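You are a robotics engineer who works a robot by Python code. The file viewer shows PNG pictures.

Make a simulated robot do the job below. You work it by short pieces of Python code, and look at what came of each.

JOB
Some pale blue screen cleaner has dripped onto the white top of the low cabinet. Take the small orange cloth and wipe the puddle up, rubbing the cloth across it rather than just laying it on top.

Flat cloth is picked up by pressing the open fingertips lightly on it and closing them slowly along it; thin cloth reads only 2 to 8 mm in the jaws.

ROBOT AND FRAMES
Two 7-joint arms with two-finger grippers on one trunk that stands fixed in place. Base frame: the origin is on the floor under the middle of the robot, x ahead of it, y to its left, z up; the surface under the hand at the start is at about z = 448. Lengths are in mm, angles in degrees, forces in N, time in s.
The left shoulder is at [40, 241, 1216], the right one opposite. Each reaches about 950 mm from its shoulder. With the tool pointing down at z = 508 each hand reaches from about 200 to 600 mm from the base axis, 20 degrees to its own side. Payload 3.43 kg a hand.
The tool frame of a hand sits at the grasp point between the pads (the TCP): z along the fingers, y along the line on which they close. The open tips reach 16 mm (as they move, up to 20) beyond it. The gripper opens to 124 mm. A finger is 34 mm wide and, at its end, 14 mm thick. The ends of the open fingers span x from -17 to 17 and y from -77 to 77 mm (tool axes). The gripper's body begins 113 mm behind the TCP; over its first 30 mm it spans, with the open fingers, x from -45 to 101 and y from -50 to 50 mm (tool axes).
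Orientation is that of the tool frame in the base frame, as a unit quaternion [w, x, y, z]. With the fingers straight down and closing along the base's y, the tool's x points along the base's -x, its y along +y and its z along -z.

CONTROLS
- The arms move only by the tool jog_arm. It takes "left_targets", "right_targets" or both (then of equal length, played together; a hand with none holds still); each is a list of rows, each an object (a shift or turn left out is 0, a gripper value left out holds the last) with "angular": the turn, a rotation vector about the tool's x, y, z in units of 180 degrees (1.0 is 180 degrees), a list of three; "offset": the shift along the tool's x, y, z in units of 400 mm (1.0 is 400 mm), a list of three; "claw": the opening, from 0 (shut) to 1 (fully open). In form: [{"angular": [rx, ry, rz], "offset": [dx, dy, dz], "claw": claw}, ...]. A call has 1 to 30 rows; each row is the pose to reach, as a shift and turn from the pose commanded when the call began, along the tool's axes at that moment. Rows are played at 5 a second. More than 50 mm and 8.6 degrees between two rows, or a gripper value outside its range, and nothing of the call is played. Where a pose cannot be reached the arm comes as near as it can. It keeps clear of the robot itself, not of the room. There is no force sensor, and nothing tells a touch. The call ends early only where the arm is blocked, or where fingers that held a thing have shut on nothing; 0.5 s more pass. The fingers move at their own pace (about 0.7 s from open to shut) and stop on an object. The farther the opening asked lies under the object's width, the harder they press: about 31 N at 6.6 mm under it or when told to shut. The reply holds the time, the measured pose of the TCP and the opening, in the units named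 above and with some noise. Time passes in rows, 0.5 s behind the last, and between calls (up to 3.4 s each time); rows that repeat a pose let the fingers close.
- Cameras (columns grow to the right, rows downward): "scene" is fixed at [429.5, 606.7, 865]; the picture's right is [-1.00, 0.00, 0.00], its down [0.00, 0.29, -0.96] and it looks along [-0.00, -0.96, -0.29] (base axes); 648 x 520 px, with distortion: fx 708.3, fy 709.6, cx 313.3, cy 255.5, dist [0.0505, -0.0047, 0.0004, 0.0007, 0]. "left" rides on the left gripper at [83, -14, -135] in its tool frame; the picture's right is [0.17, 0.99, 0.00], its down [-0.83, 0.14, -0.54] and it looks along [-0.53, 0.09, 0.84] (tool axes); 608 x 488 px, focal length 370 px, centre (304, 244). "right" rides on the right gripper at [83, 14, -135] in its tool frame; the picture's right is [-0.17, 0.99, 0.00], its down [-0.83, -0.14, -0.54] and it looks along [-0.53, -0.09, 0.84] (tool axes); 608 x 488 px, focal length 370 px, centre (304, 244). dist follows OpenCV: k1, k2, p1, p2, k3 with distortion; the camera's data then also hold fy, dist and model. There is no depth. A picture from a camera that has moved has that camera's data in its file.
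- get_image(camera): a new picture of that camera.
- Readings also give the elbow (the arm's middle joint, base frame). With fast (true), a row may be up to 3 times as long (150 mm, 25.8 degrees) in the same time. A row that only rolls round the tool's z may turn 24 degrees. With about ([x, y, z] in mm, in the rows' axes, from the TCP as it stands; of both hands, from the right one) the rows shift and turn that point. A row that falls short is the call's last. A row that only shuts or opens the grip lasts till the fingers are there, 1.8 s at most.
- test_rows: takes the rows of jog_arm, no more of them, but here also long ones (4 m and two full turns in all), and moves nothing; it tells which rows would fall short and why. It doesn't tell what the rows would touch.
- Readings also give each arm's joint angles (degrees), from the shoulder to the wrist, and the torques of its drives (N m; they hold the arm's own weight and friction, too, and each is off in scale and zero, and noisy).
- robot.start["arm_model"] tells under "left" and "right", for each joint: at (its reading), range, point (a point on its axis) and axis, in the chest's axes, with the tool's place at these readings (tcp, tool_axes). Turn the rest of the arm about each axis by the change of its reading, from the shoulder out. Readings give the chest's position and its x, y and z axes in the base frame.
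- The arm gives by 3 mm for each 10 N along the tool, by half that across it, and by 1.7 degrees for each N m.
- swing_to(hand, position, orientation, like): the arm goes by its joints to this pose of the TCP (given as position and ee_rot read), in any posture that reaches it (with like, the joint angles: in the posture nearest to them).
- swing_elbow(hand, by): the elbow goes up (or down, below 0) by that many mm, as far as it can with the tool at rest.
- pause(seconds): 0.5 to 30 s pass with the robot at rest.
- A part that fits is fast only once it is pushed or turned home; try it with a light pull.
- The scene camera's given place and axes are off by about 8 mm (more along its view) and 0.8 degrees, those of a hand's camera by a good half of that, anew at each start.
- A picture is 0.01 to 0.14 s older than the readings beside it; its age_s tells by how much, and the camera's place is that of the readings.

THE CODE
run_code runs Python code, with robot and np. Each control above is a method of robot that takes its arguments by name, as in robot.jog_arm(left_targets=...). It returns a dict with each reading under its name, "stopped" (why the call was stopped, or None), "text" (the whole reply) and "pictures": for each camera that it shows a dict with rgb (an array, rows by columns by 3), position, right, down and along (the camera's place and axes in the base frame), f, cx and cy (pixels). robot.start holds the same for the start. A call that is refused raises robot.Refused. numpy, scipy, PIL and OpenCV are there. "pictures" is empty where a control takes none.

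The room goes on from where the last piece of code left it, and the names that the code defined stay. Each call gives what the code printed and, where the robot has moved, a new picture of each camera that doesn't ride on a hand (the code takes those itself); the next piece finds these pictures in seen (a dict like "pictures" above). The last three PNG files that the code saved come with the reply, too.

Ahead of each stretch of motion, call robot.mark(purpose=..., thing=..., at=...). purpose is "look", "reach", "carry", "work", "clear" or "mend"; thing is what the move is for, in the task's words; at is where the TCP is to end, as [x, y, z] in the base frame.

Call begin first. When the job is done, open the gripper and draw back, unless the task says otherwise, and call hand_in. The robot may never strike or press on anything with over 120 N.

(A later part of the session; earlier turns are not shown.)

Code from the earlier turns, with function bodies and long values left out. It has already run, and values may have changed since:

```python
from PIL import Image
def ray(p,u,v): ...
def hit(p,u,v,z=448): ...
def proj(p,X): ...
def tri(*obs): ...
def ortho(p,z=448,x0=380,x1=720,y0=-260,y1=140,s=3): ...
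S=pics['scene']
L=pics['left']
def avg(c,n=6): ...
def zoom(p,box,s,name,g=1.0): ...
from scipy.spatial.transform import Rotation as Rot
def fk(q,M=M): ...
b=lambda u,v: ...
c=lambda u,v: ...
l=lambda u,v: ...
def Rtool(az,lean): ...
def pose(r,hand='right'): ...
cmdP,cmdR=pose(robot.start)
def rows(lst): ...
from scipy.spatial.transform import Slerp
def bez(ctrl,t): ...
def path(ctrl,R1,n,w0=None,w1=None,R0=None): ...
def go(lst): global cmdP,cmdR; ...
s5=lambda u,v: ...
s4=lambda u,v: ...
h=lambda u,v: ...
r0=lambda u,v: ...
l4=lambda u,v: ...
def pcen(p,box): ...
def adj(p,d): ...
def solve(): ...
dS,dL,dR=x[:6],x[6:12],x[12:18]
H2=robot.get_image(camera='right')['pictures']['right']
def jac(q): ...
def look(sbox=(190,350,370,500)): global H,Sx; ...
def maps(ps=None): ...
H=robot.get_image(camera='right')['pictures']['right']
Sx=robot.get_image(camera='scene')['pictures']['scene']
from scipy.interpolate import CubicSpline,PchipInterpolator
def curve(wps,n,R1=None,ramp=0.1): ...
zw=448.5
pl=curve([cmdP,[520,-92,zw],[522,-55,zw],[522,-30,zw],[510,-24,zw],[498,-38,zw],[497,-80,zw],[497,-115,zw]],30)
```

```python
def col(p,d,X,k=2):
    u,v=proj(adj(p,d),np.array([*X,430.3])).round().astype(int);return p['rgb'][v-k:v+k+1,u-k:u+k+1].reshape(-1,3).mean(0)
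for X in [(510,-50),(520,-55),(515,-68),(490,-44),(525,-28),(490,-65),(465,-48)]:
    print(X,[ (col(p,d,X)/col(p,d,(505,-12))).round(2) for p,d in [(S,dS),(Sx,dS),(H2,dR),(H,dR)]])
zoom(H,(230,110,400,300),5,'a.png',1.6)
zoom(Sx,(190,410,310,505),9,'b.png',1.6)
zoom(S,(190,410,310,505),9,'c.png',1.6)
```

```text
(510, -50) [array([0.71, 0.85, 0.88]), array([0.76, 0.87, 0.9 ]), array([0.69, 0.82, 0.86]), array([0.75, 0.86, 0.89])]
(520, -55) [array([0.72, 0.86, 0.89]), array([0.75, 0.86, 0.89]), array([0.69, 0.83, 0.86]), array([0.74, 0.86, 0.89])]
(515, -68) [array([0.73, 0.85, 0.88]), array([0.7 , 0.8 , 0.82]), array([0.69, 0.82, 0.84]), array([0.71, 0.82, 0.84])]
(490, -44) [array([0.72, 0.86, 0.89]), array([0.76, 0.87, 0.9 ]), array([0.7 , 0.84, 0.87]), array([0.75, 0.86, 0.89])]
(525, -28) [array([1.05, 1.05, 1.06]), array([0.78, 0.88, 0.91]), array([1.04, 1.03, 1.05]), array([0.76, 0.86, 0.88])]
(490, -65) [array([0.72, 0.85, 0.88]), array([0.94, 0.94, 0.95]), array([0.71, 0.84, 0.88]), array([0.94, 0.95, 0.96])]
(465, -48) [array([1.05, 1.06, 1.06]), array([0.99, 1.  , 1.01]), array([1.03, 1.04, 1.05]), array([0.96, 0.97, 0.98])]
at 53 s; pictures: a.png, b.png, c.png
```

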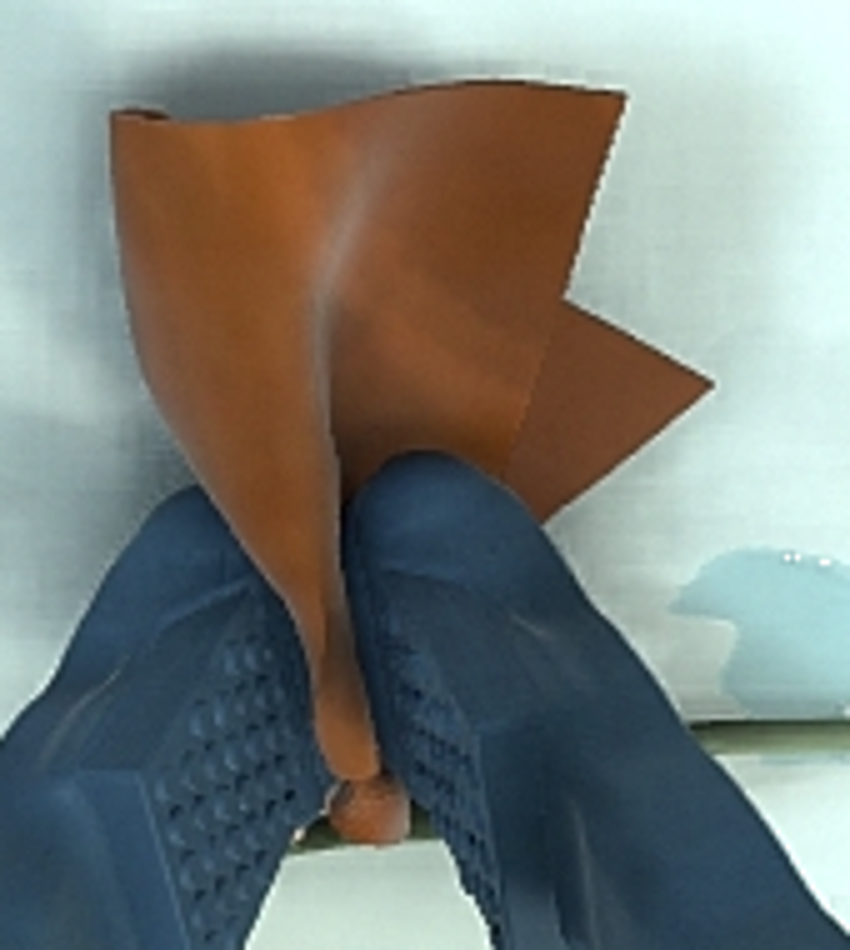

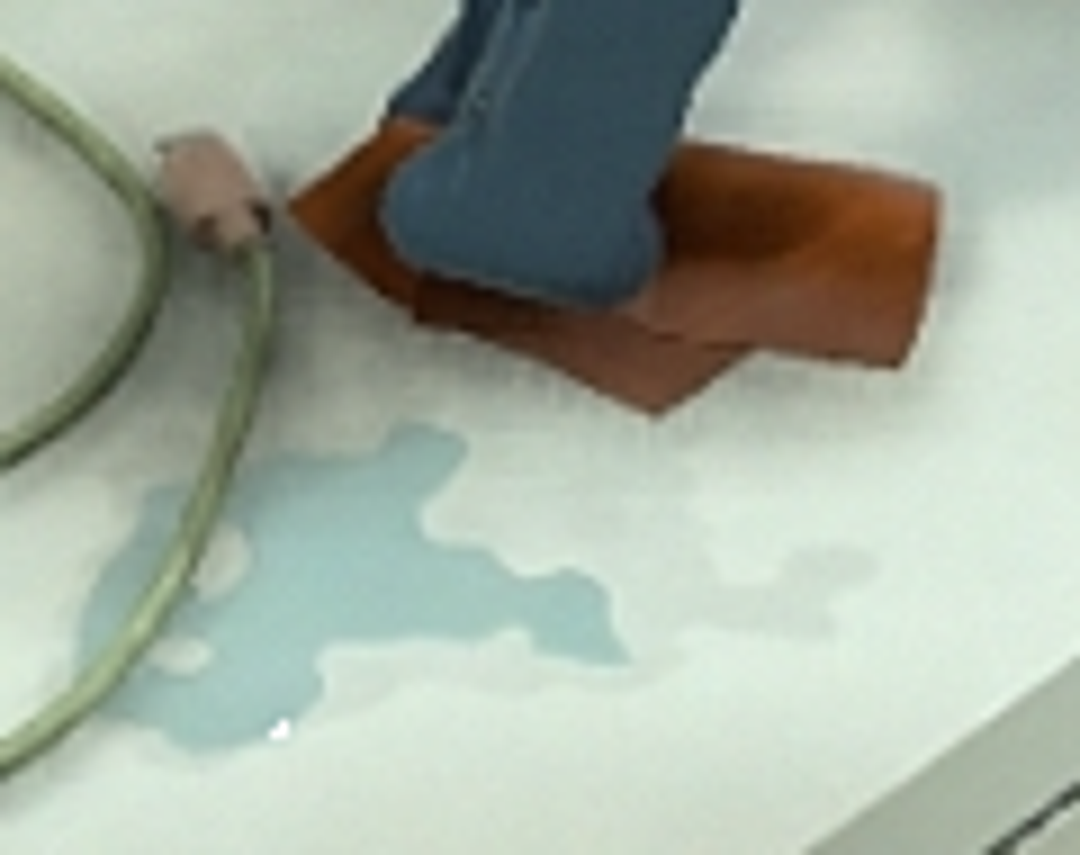

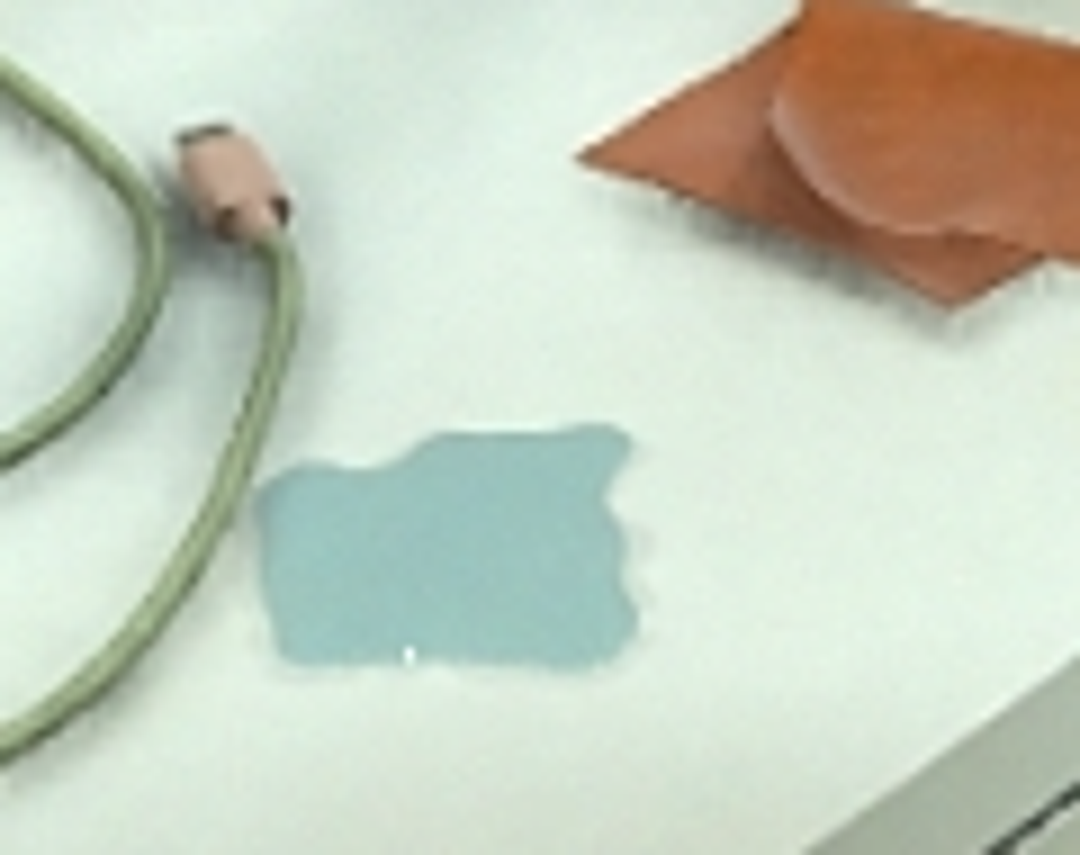

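```python
Rw2=Rtool(14,28)
zw=450.3
pl=curve([cmdP,[518,-102,zw],[531,-85,zw],[534,-60,zw],[538,-35,zw],[538,-15,zw]],24,Rw2)
# finish the lean in the first third
sl=Slerp([0,1],Rot.from_matrix([cmdR,Rw2]))
pl=[(p,sl(min(1,(i+1)/8)).as_matrix(),None) for i,(p,_,_) in enumerate(pl)]
t=robot.test_rows(right_targets=rows(pl+[([545,-25,zw],Rw2,None),([550,-40,zw],Rw2,None),([553,-55,zw],Rw2,None),([558,-55,zw],Rw2,None)]));print(t['text'])
if 'every row' in robot.test_rows(right_targets=rows(pl))['text']:
    robot.mark(purpose='work',thing='puddle of screen cleaner',at=[538,-15,zw])
    r=go(pl)
    look();maps();zoom(H,(0,70,608,350),2,'c.png',1.4)
```

```text
every row is in reach
stopped None cmd [538.  -15.  450.3]
clock 57.6
right_position [539.4, -17.1, 452.3]
right_ee_rot [0.237, -0.117, 0.964, 0.029]
right_gripper_width 2.7
right_joint angles [31.8, -7.3, -69.4, 20.4, 17.3, -26.9, 54.8]
right_joint torques [14.69, -6.99, 2.17, 4.21, -0.32, 0.22, -0.13]
at 58 s; pictures: scene, a.png, b.png, c.png
```

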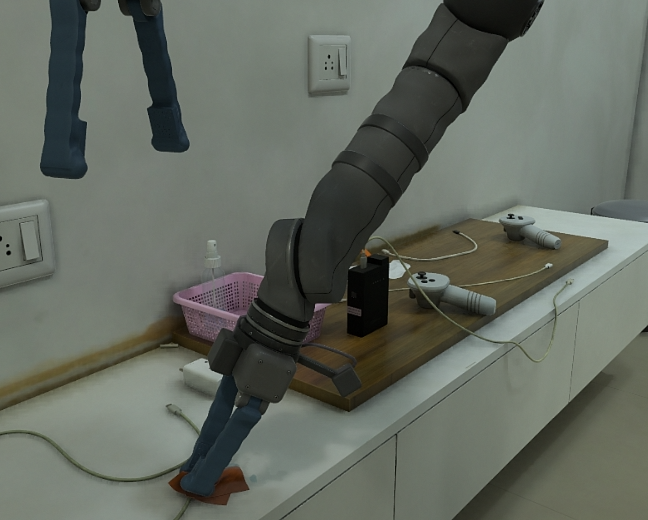

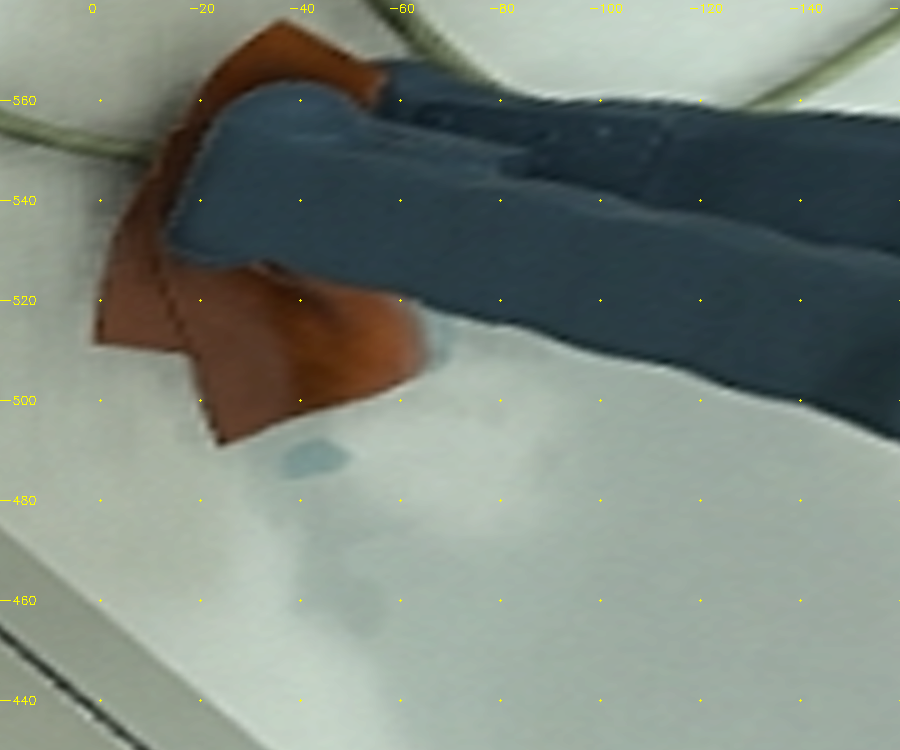

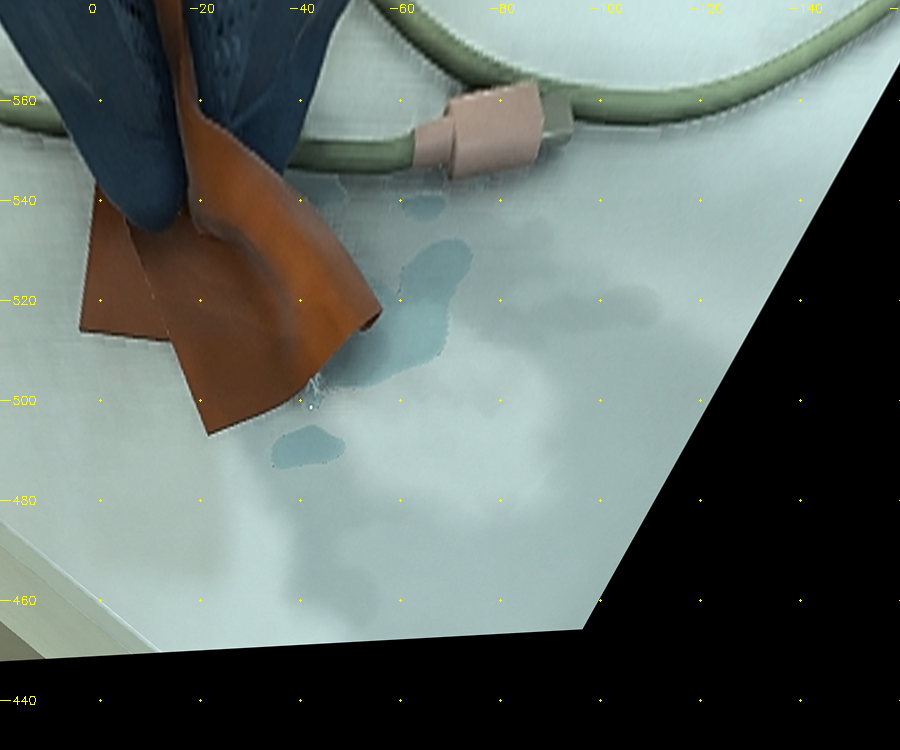

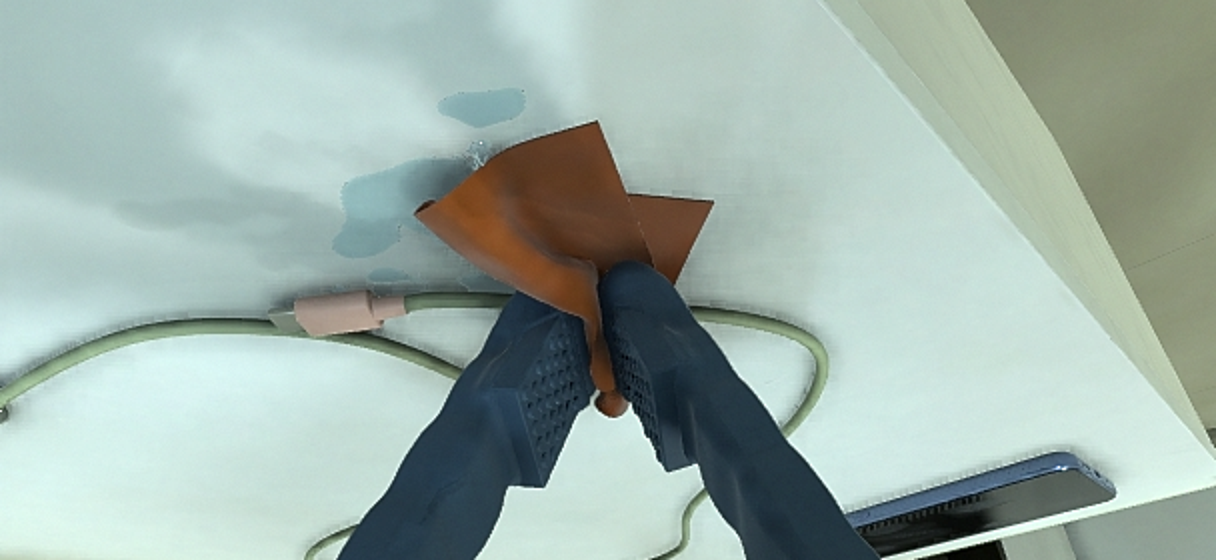

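```python
Lx=robot.get_image(camera='left')['pictures']['left']
def cab():
    a=ortho(adj(L,dL),z=432,x0=460,x1=820,y0=-240,y1=120,s=2);b_=ortho(adj(Lx,dL),z=432,x0=460,x1=820,y0=-240,y1=120,s=2)
    Image.fromarray(np.clip(np.hstack([a,b_])*1.3,0,255).astype(np.uint8)).save('d.png')
cab();zoom(H,(0,0,608,488),2,'c.png',1.3);zoom(Sx,(130,420,290,520),7,'b.png',1.6)
```

```text
at 58 s; pictures: d.png, c.png, b.png
```

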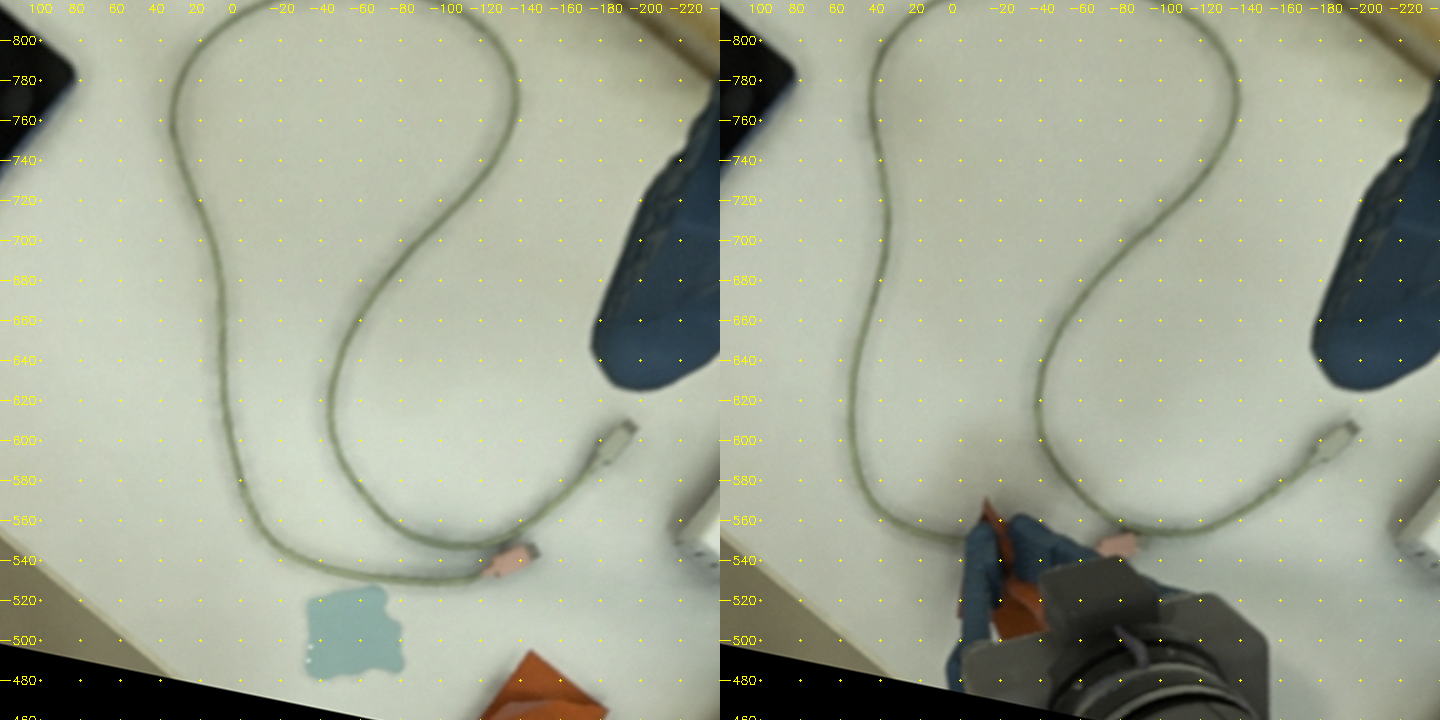

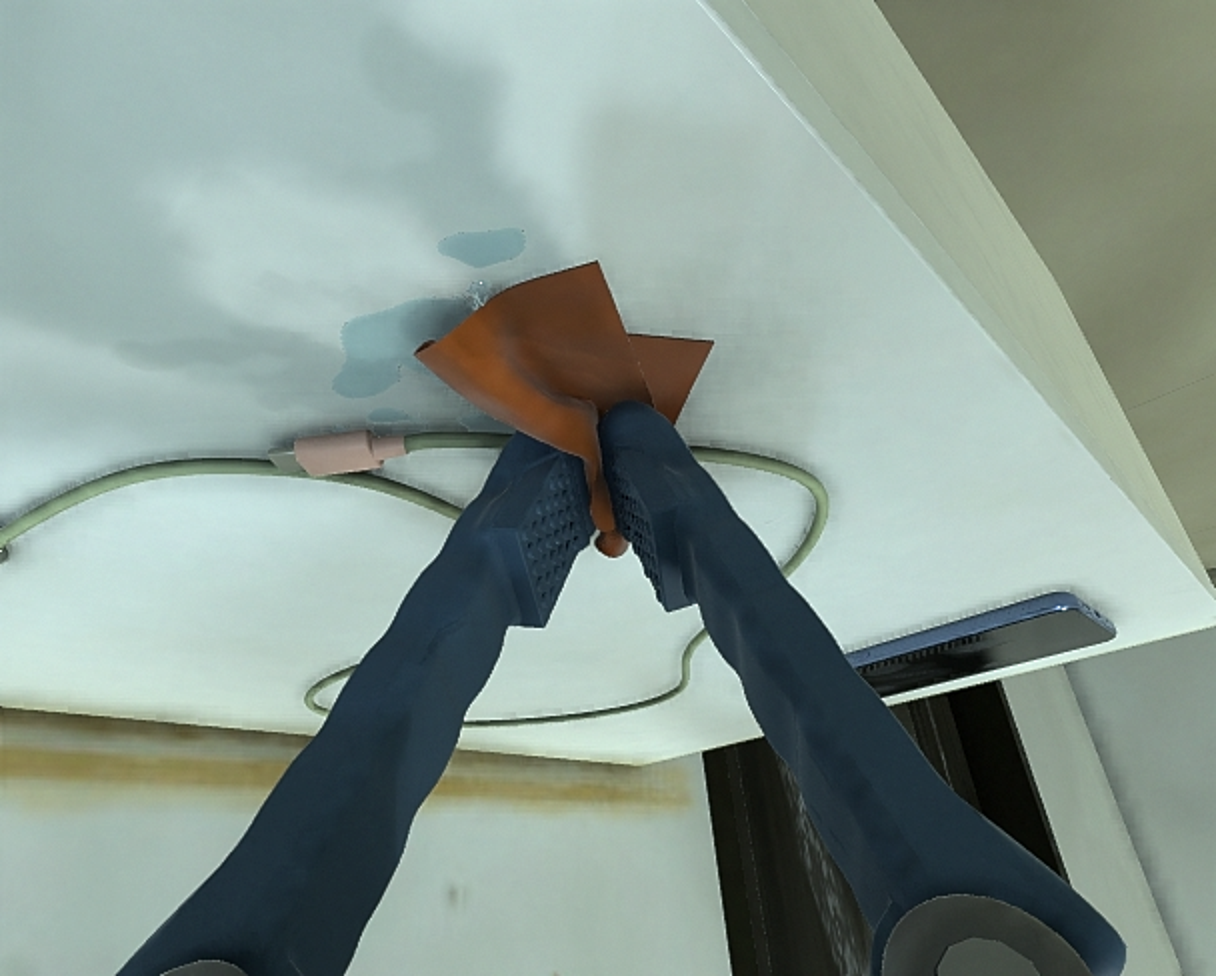

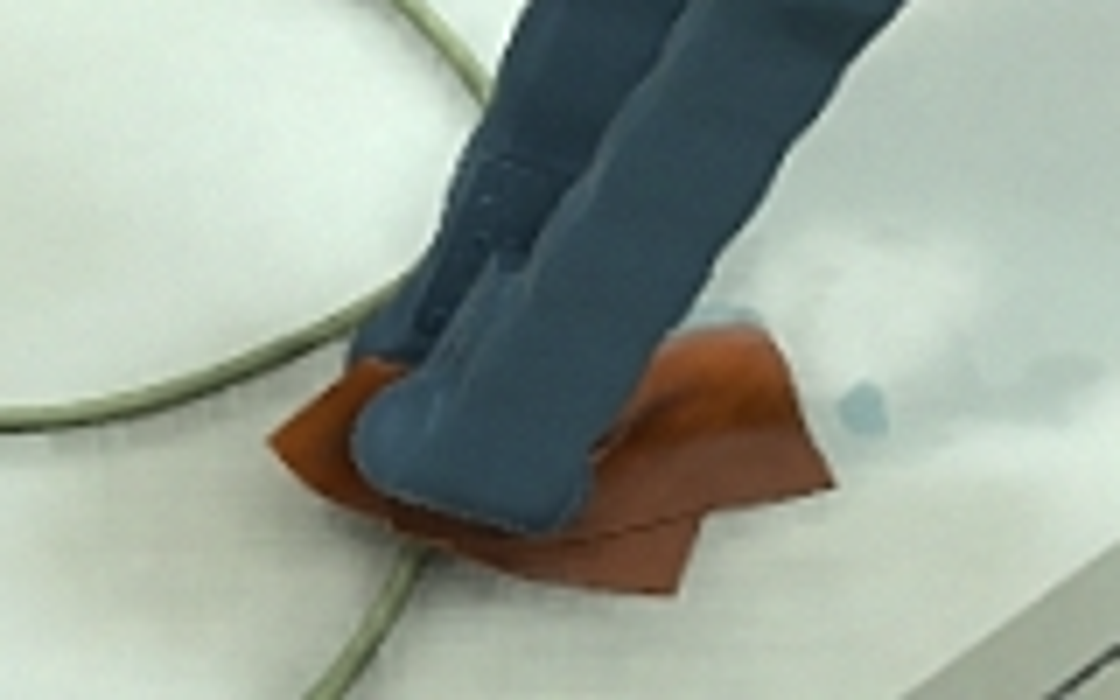

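```python
robot.mark(purpose='mend',thing='green cable',at=[539,-68,zw])
r=go(curve([cmdP,[539,-40,zw],[539,-68,zw]],12,ramp=.2))
def view():
    global Lx
    look();maps();Lx=robot.get_image(camera='left')['pictures']['left'];cab()
view()
```

```text
stopped None cmd [539.  -68.  450.3]
clock 60.2
right_position [537.8, -68.2, 452.3]
right_ee_rot [0.237, -0.117, 0.964, 0.029]
right_gripper_width 2.7
right_joint angles [30.0, 3.2, -70.9, 34.4, 21.0, -31.1, 55.3]
right_joint torques [13.82, -2.7, 3.85, 4.76, -0.21, 0.14, -0.29]
at 61 s; pictures: scene, a.png, b.png, d.png
```

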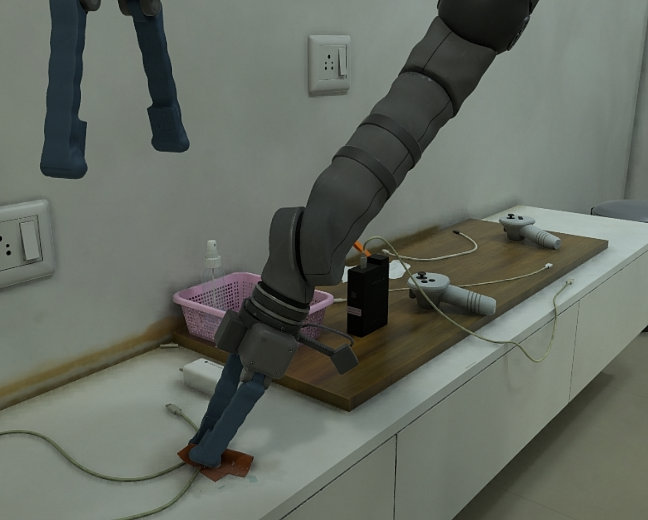

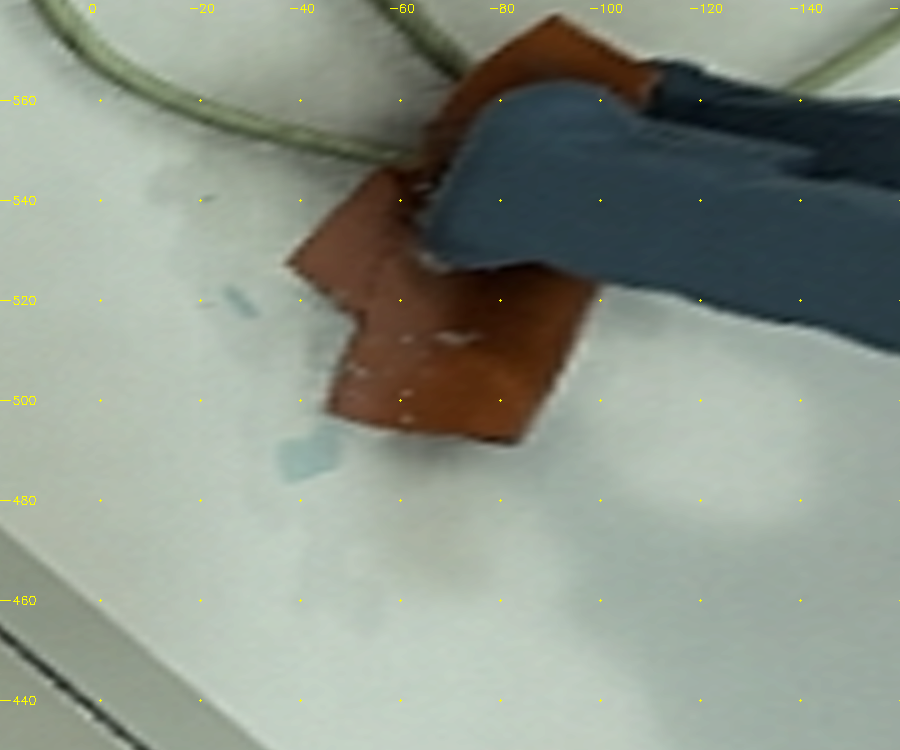

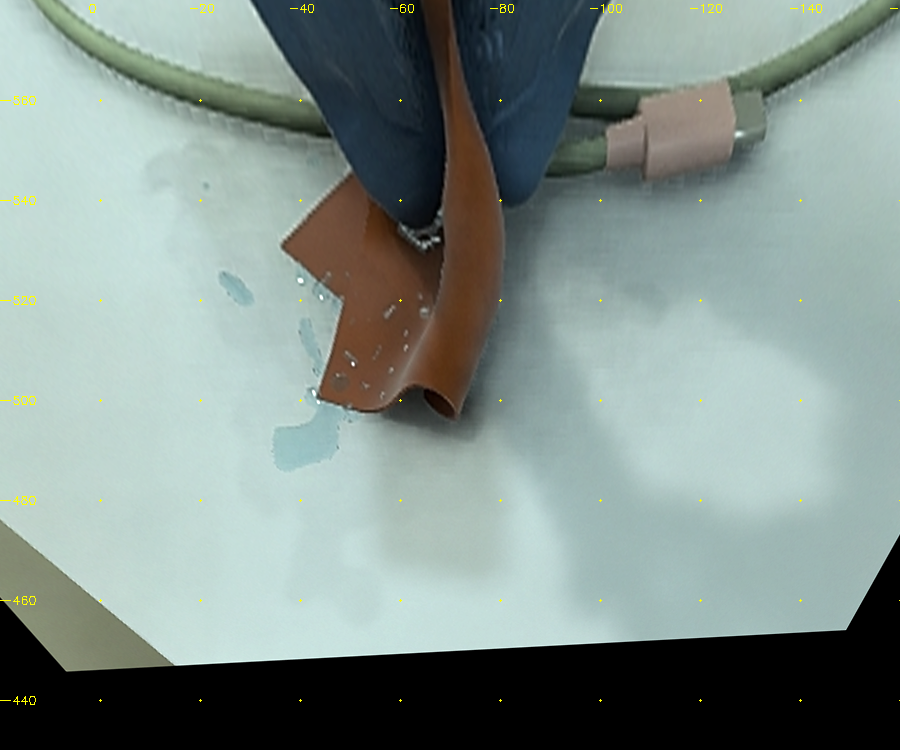

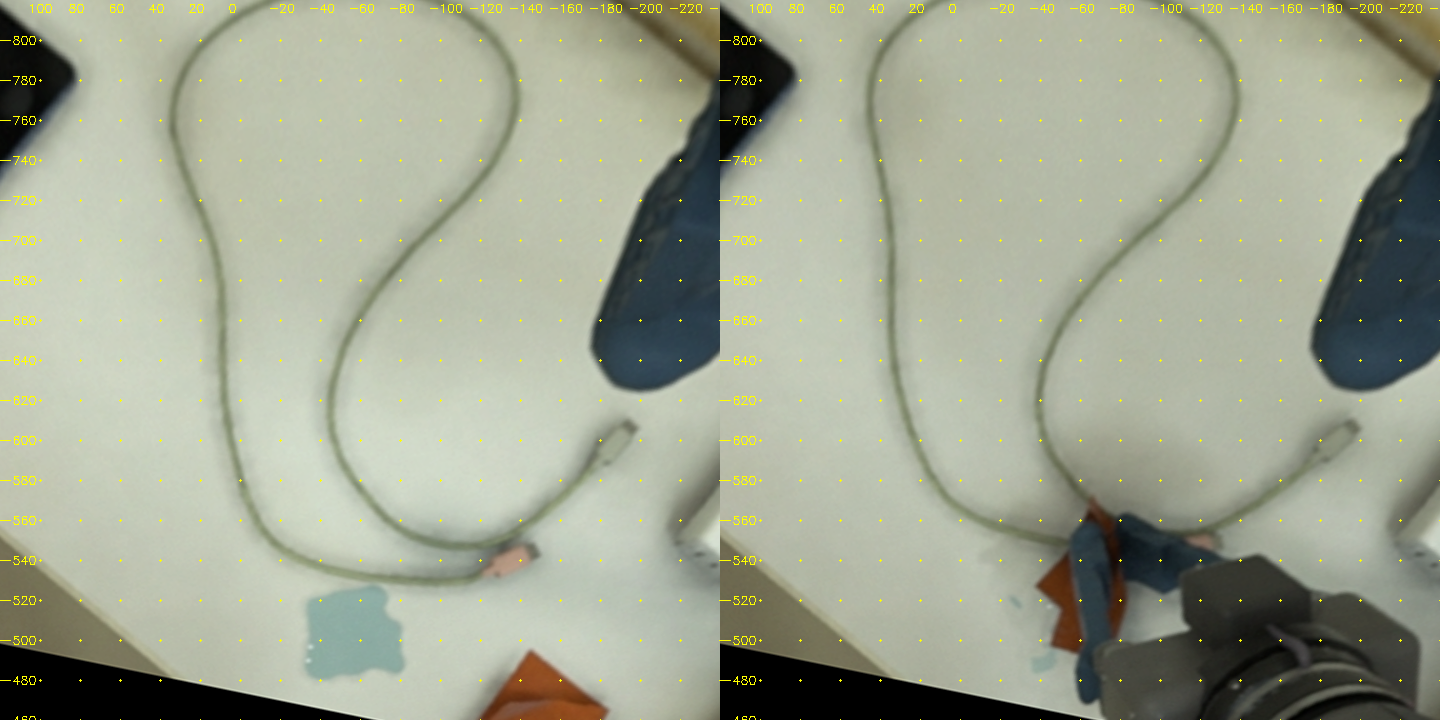

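```python
robot.mark(purpose='mend',thing='green cable',at=[518,-96,zw])
r=go(curve([cmdP,[539,-84,zw],[532,-93,zw],[518,-96,zw]],7,ramp=.2))
robot.mark(purpose='work',thing='puddle of screen cleaner',at=[515,-112,zw])
r=go(curve([cmdP,[508,-80,zw],[507,-50,zw],[510,-26,zw],[522,-16,zw],[530,-32,zw],[527,-70,zw],[515,-112,zw]],30))
view()
```

```text
stopped None cmd [518.  -96.  450.3]
clock 62.3
right_position [518.9, -98.3, 451.7]
right_ee_rot [0.237, -0.117, 0.964, 0.029]
right_gripper_width 2.7
right_joint angles [26.3, 10.1, -69.1, 45.2, 19.2, -34.6, 57.5]
right_joint torques [12.64, -0.61, 4.13, 4.77, -0.3, -0.03, -0.13]
stopped None cmd [ 515.  -112.   450.3]
clock 68.6
right_position [515.1, -112.5, 451.0]
right_ee_rot [0.239, -0.117, 0.963, 0.029]
right_gripper_width 2.7
right_joint angles [26.0, 12.5, -69.9, 47.6, 19.7, -34.6, 57.9]
right_joint torques [12.63, 0.01, 4.3, 4.97, -0.23, 0.11, -0.16]
at 70 s; pictures: scene, a.png, b.png, d.png
```

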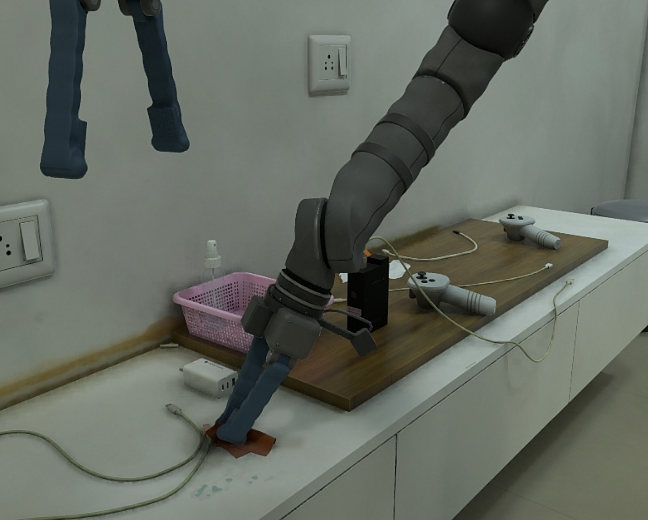

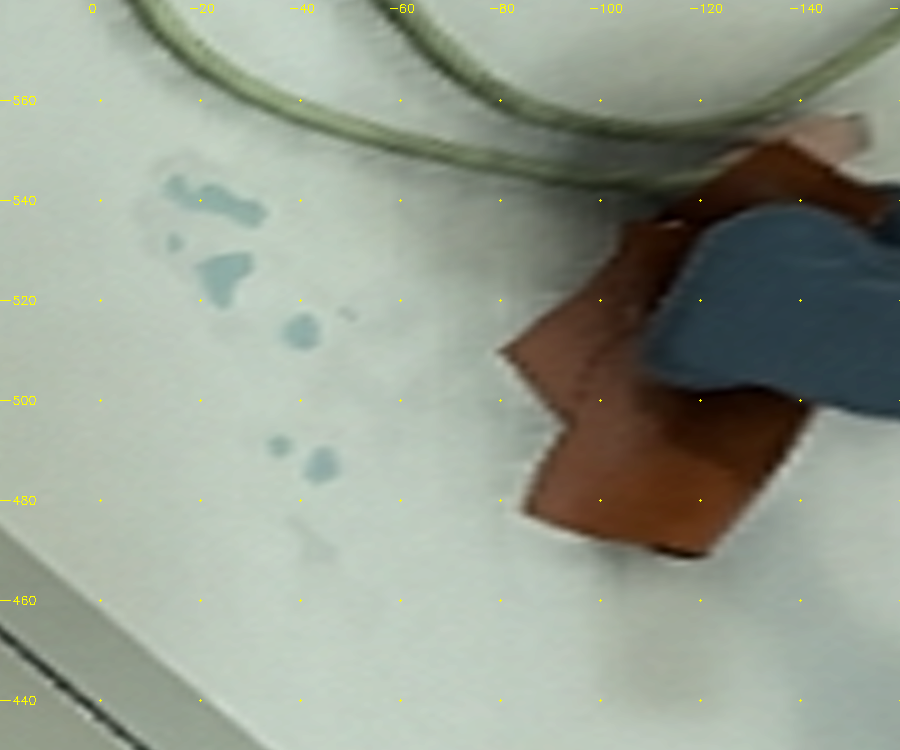

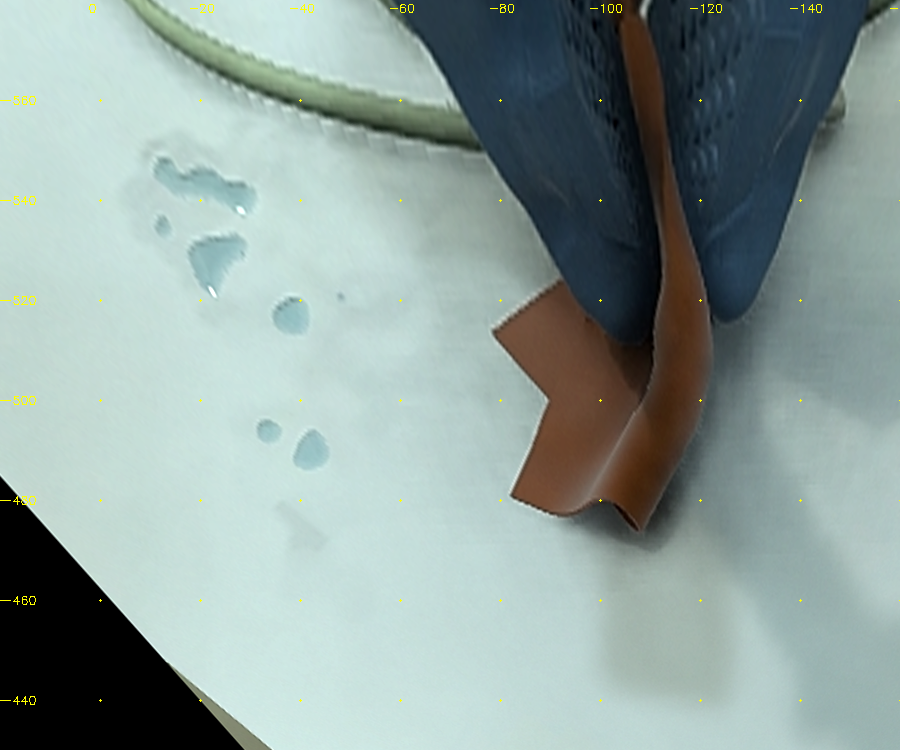

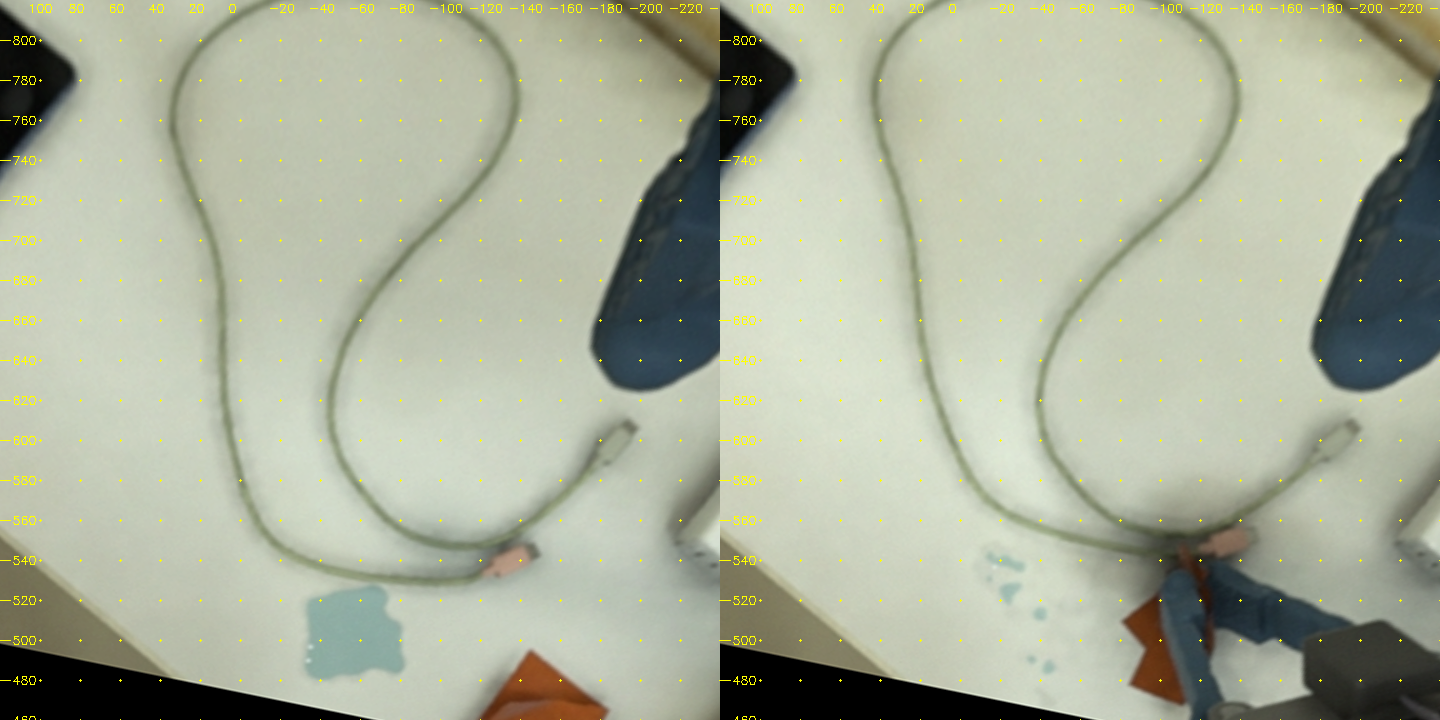

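```python
p1=curve([cmdP,[507,-75,zw],[507,-48,zw],[522,-42,zw],[540,-38,zw],[545,-25,zw]],22)
sv=cmdP.copy();cmdP=np.array([545,-25,zw])
p2=curve([cmdP,[541,-14,zw],[530,-16,zw],[518,-30,zw],[503,-42,zw],[503,-65,zw],[508,-105,zw]],26);cmdP=sv
t1=robot.test_rows(right_targets=rows(p1+p2[:8]))['text'];print(t1)
if 'every row' in t1:
    robot.mark(purpose='work',thing='puddle of screen cleaner',at=[508,-105,zw])
    r=go(p1);r=go(p2);view()
```

```text
every row is in reach
stopped None cmd [545.  -25.  450.3]
clock 74.6
right_position [545.4, -25.9, 450.8]
right_ee_rot [0.238, -0.117, 0.964, 0.029]
right_gripper_width 2.7
right_joint angles [32.9, -8.1, -69.2, 16.9, 19.7, -24.3, 51.0]
right_joint torques [15.12, -6.47, 1.99, 3.95, -0.19, 0.24, -0.27]
stopped None cmd [ 508.  -105.   450.3]
clock 80.3
right_position [508.2, -107.2, 451.6]
right_ee_rot [0.238, -0.116, 0.964, 0.028]
right_gripper_width 2.7
right_joint angles [25.8, 12.7, -71.5, 48.9, 18.6, -35.5, 61.0]
right_joint torques [12.91, 0.05, 3.71, 4.32, -0.14, 0.02, -0.16]
at 80 s; pictures: scene, a.png, b.png, d.png
```

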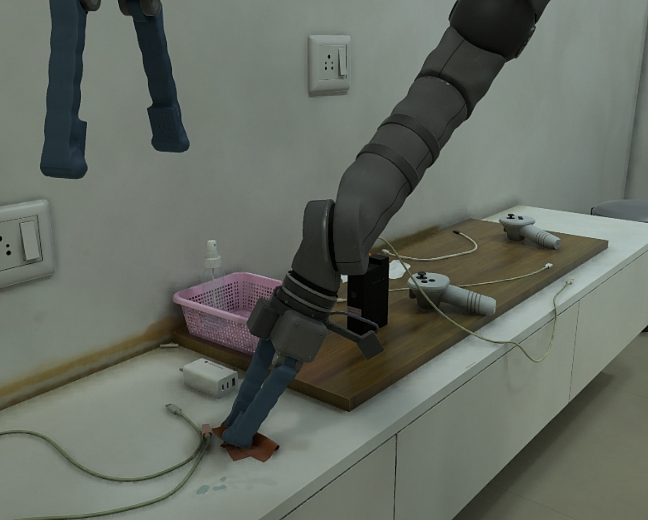

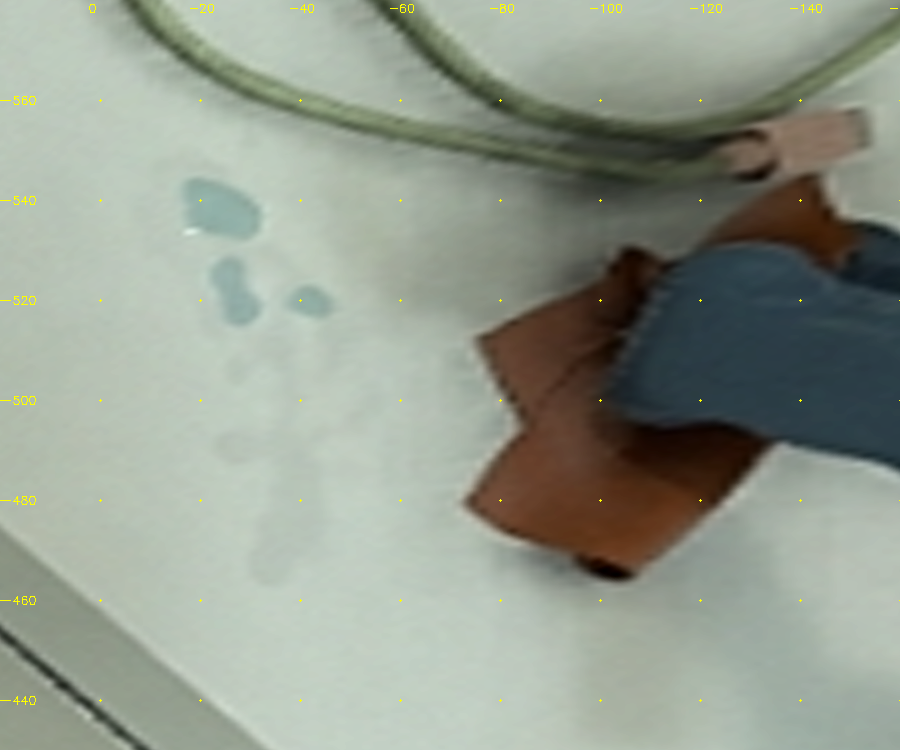

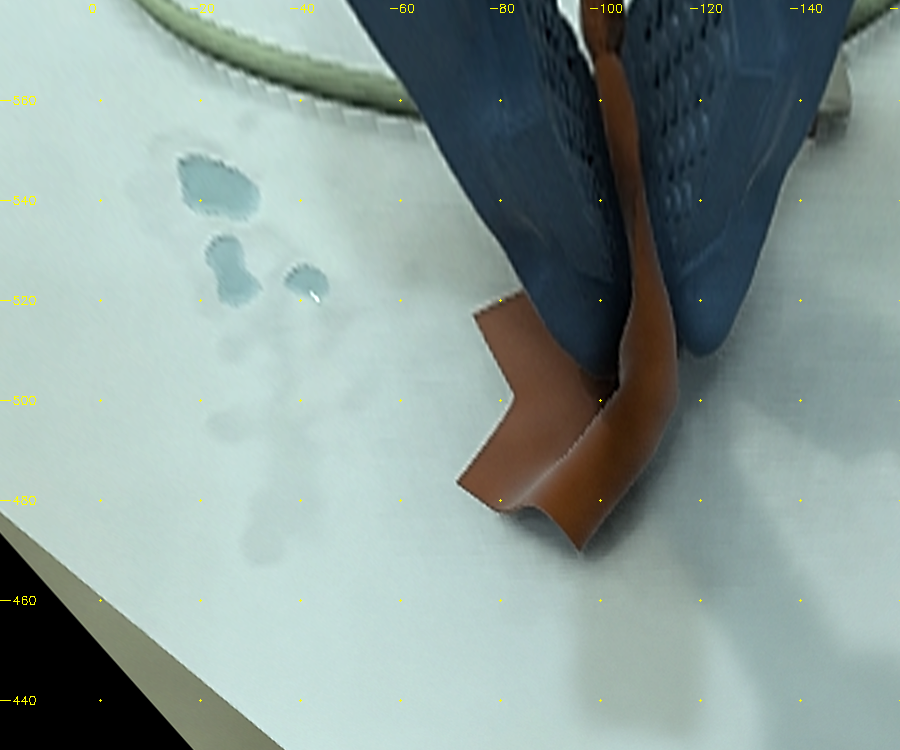

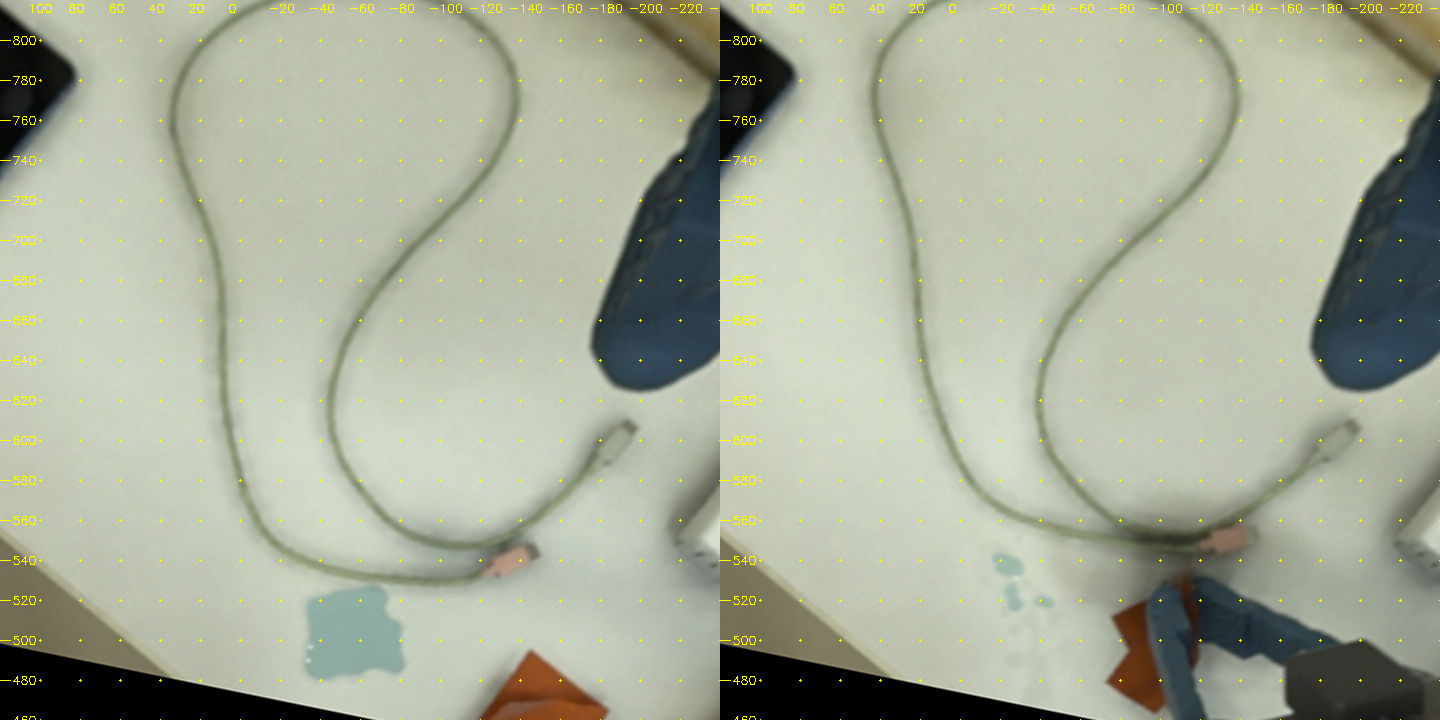

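```python
zl=453.3
p1=path([cmdP,[512,-95,466],[540,-42,470],[541,-39,zl]],Rw2,8)
circ=[]
for i in range(1,23):
    a=2*np.pi*i/11
    circ.append((np.array([536+5*np.cos(a),-39-6*np.sin(a),zl]),Rw2,None))
robot.mark(purpose='work',thing='puddle of screen cleaner',at=[510,-100,zl])
r=go(p1+circ)
Hm=robot.get_image(camera='right')['pictures']['right']
r=go(curve([cmdP,[532,-52,zl],[520,-72,zl],[510,-100,zl]],14,ramp=.2))
look();maps();zoom(Hm,(130,70,608,350),2,'c.png',1.4)
```

```text
stopped None cmd [541.  -39.  453.3]
clock 86.7
right_position [540.0, -40.7, 454.3]
right_ee_rot [0.238, -0.117, 0.964, 0.029]
right_gripper_width 2.7
right_joint angles [30.8, -1.4, -70.4, 29.3, 19.6, -30.5, 55.6]
right_joint torques [14.53, -3.85, 2.99, 4.59, -0.17, 0.17, -0.18]
stopped None cmd [ 510.  -100.   453.3]
clock 90.0
right_position [511.8, -99.8, 453.8]
right_ee_rot [0.237, -0.116, 0.964, 0.028]
right_gripper_width 2.7
right_joint angles [25.9, 12.0, -70.7, 48.6, 18.7, -36.1, 60.4]
right_joint torques [13.0, -0.39, 4.15, 5.65, -0.23, -0.08, -0.25]
at 90 s; pictures: scene, a.png, b.png, c.png
```

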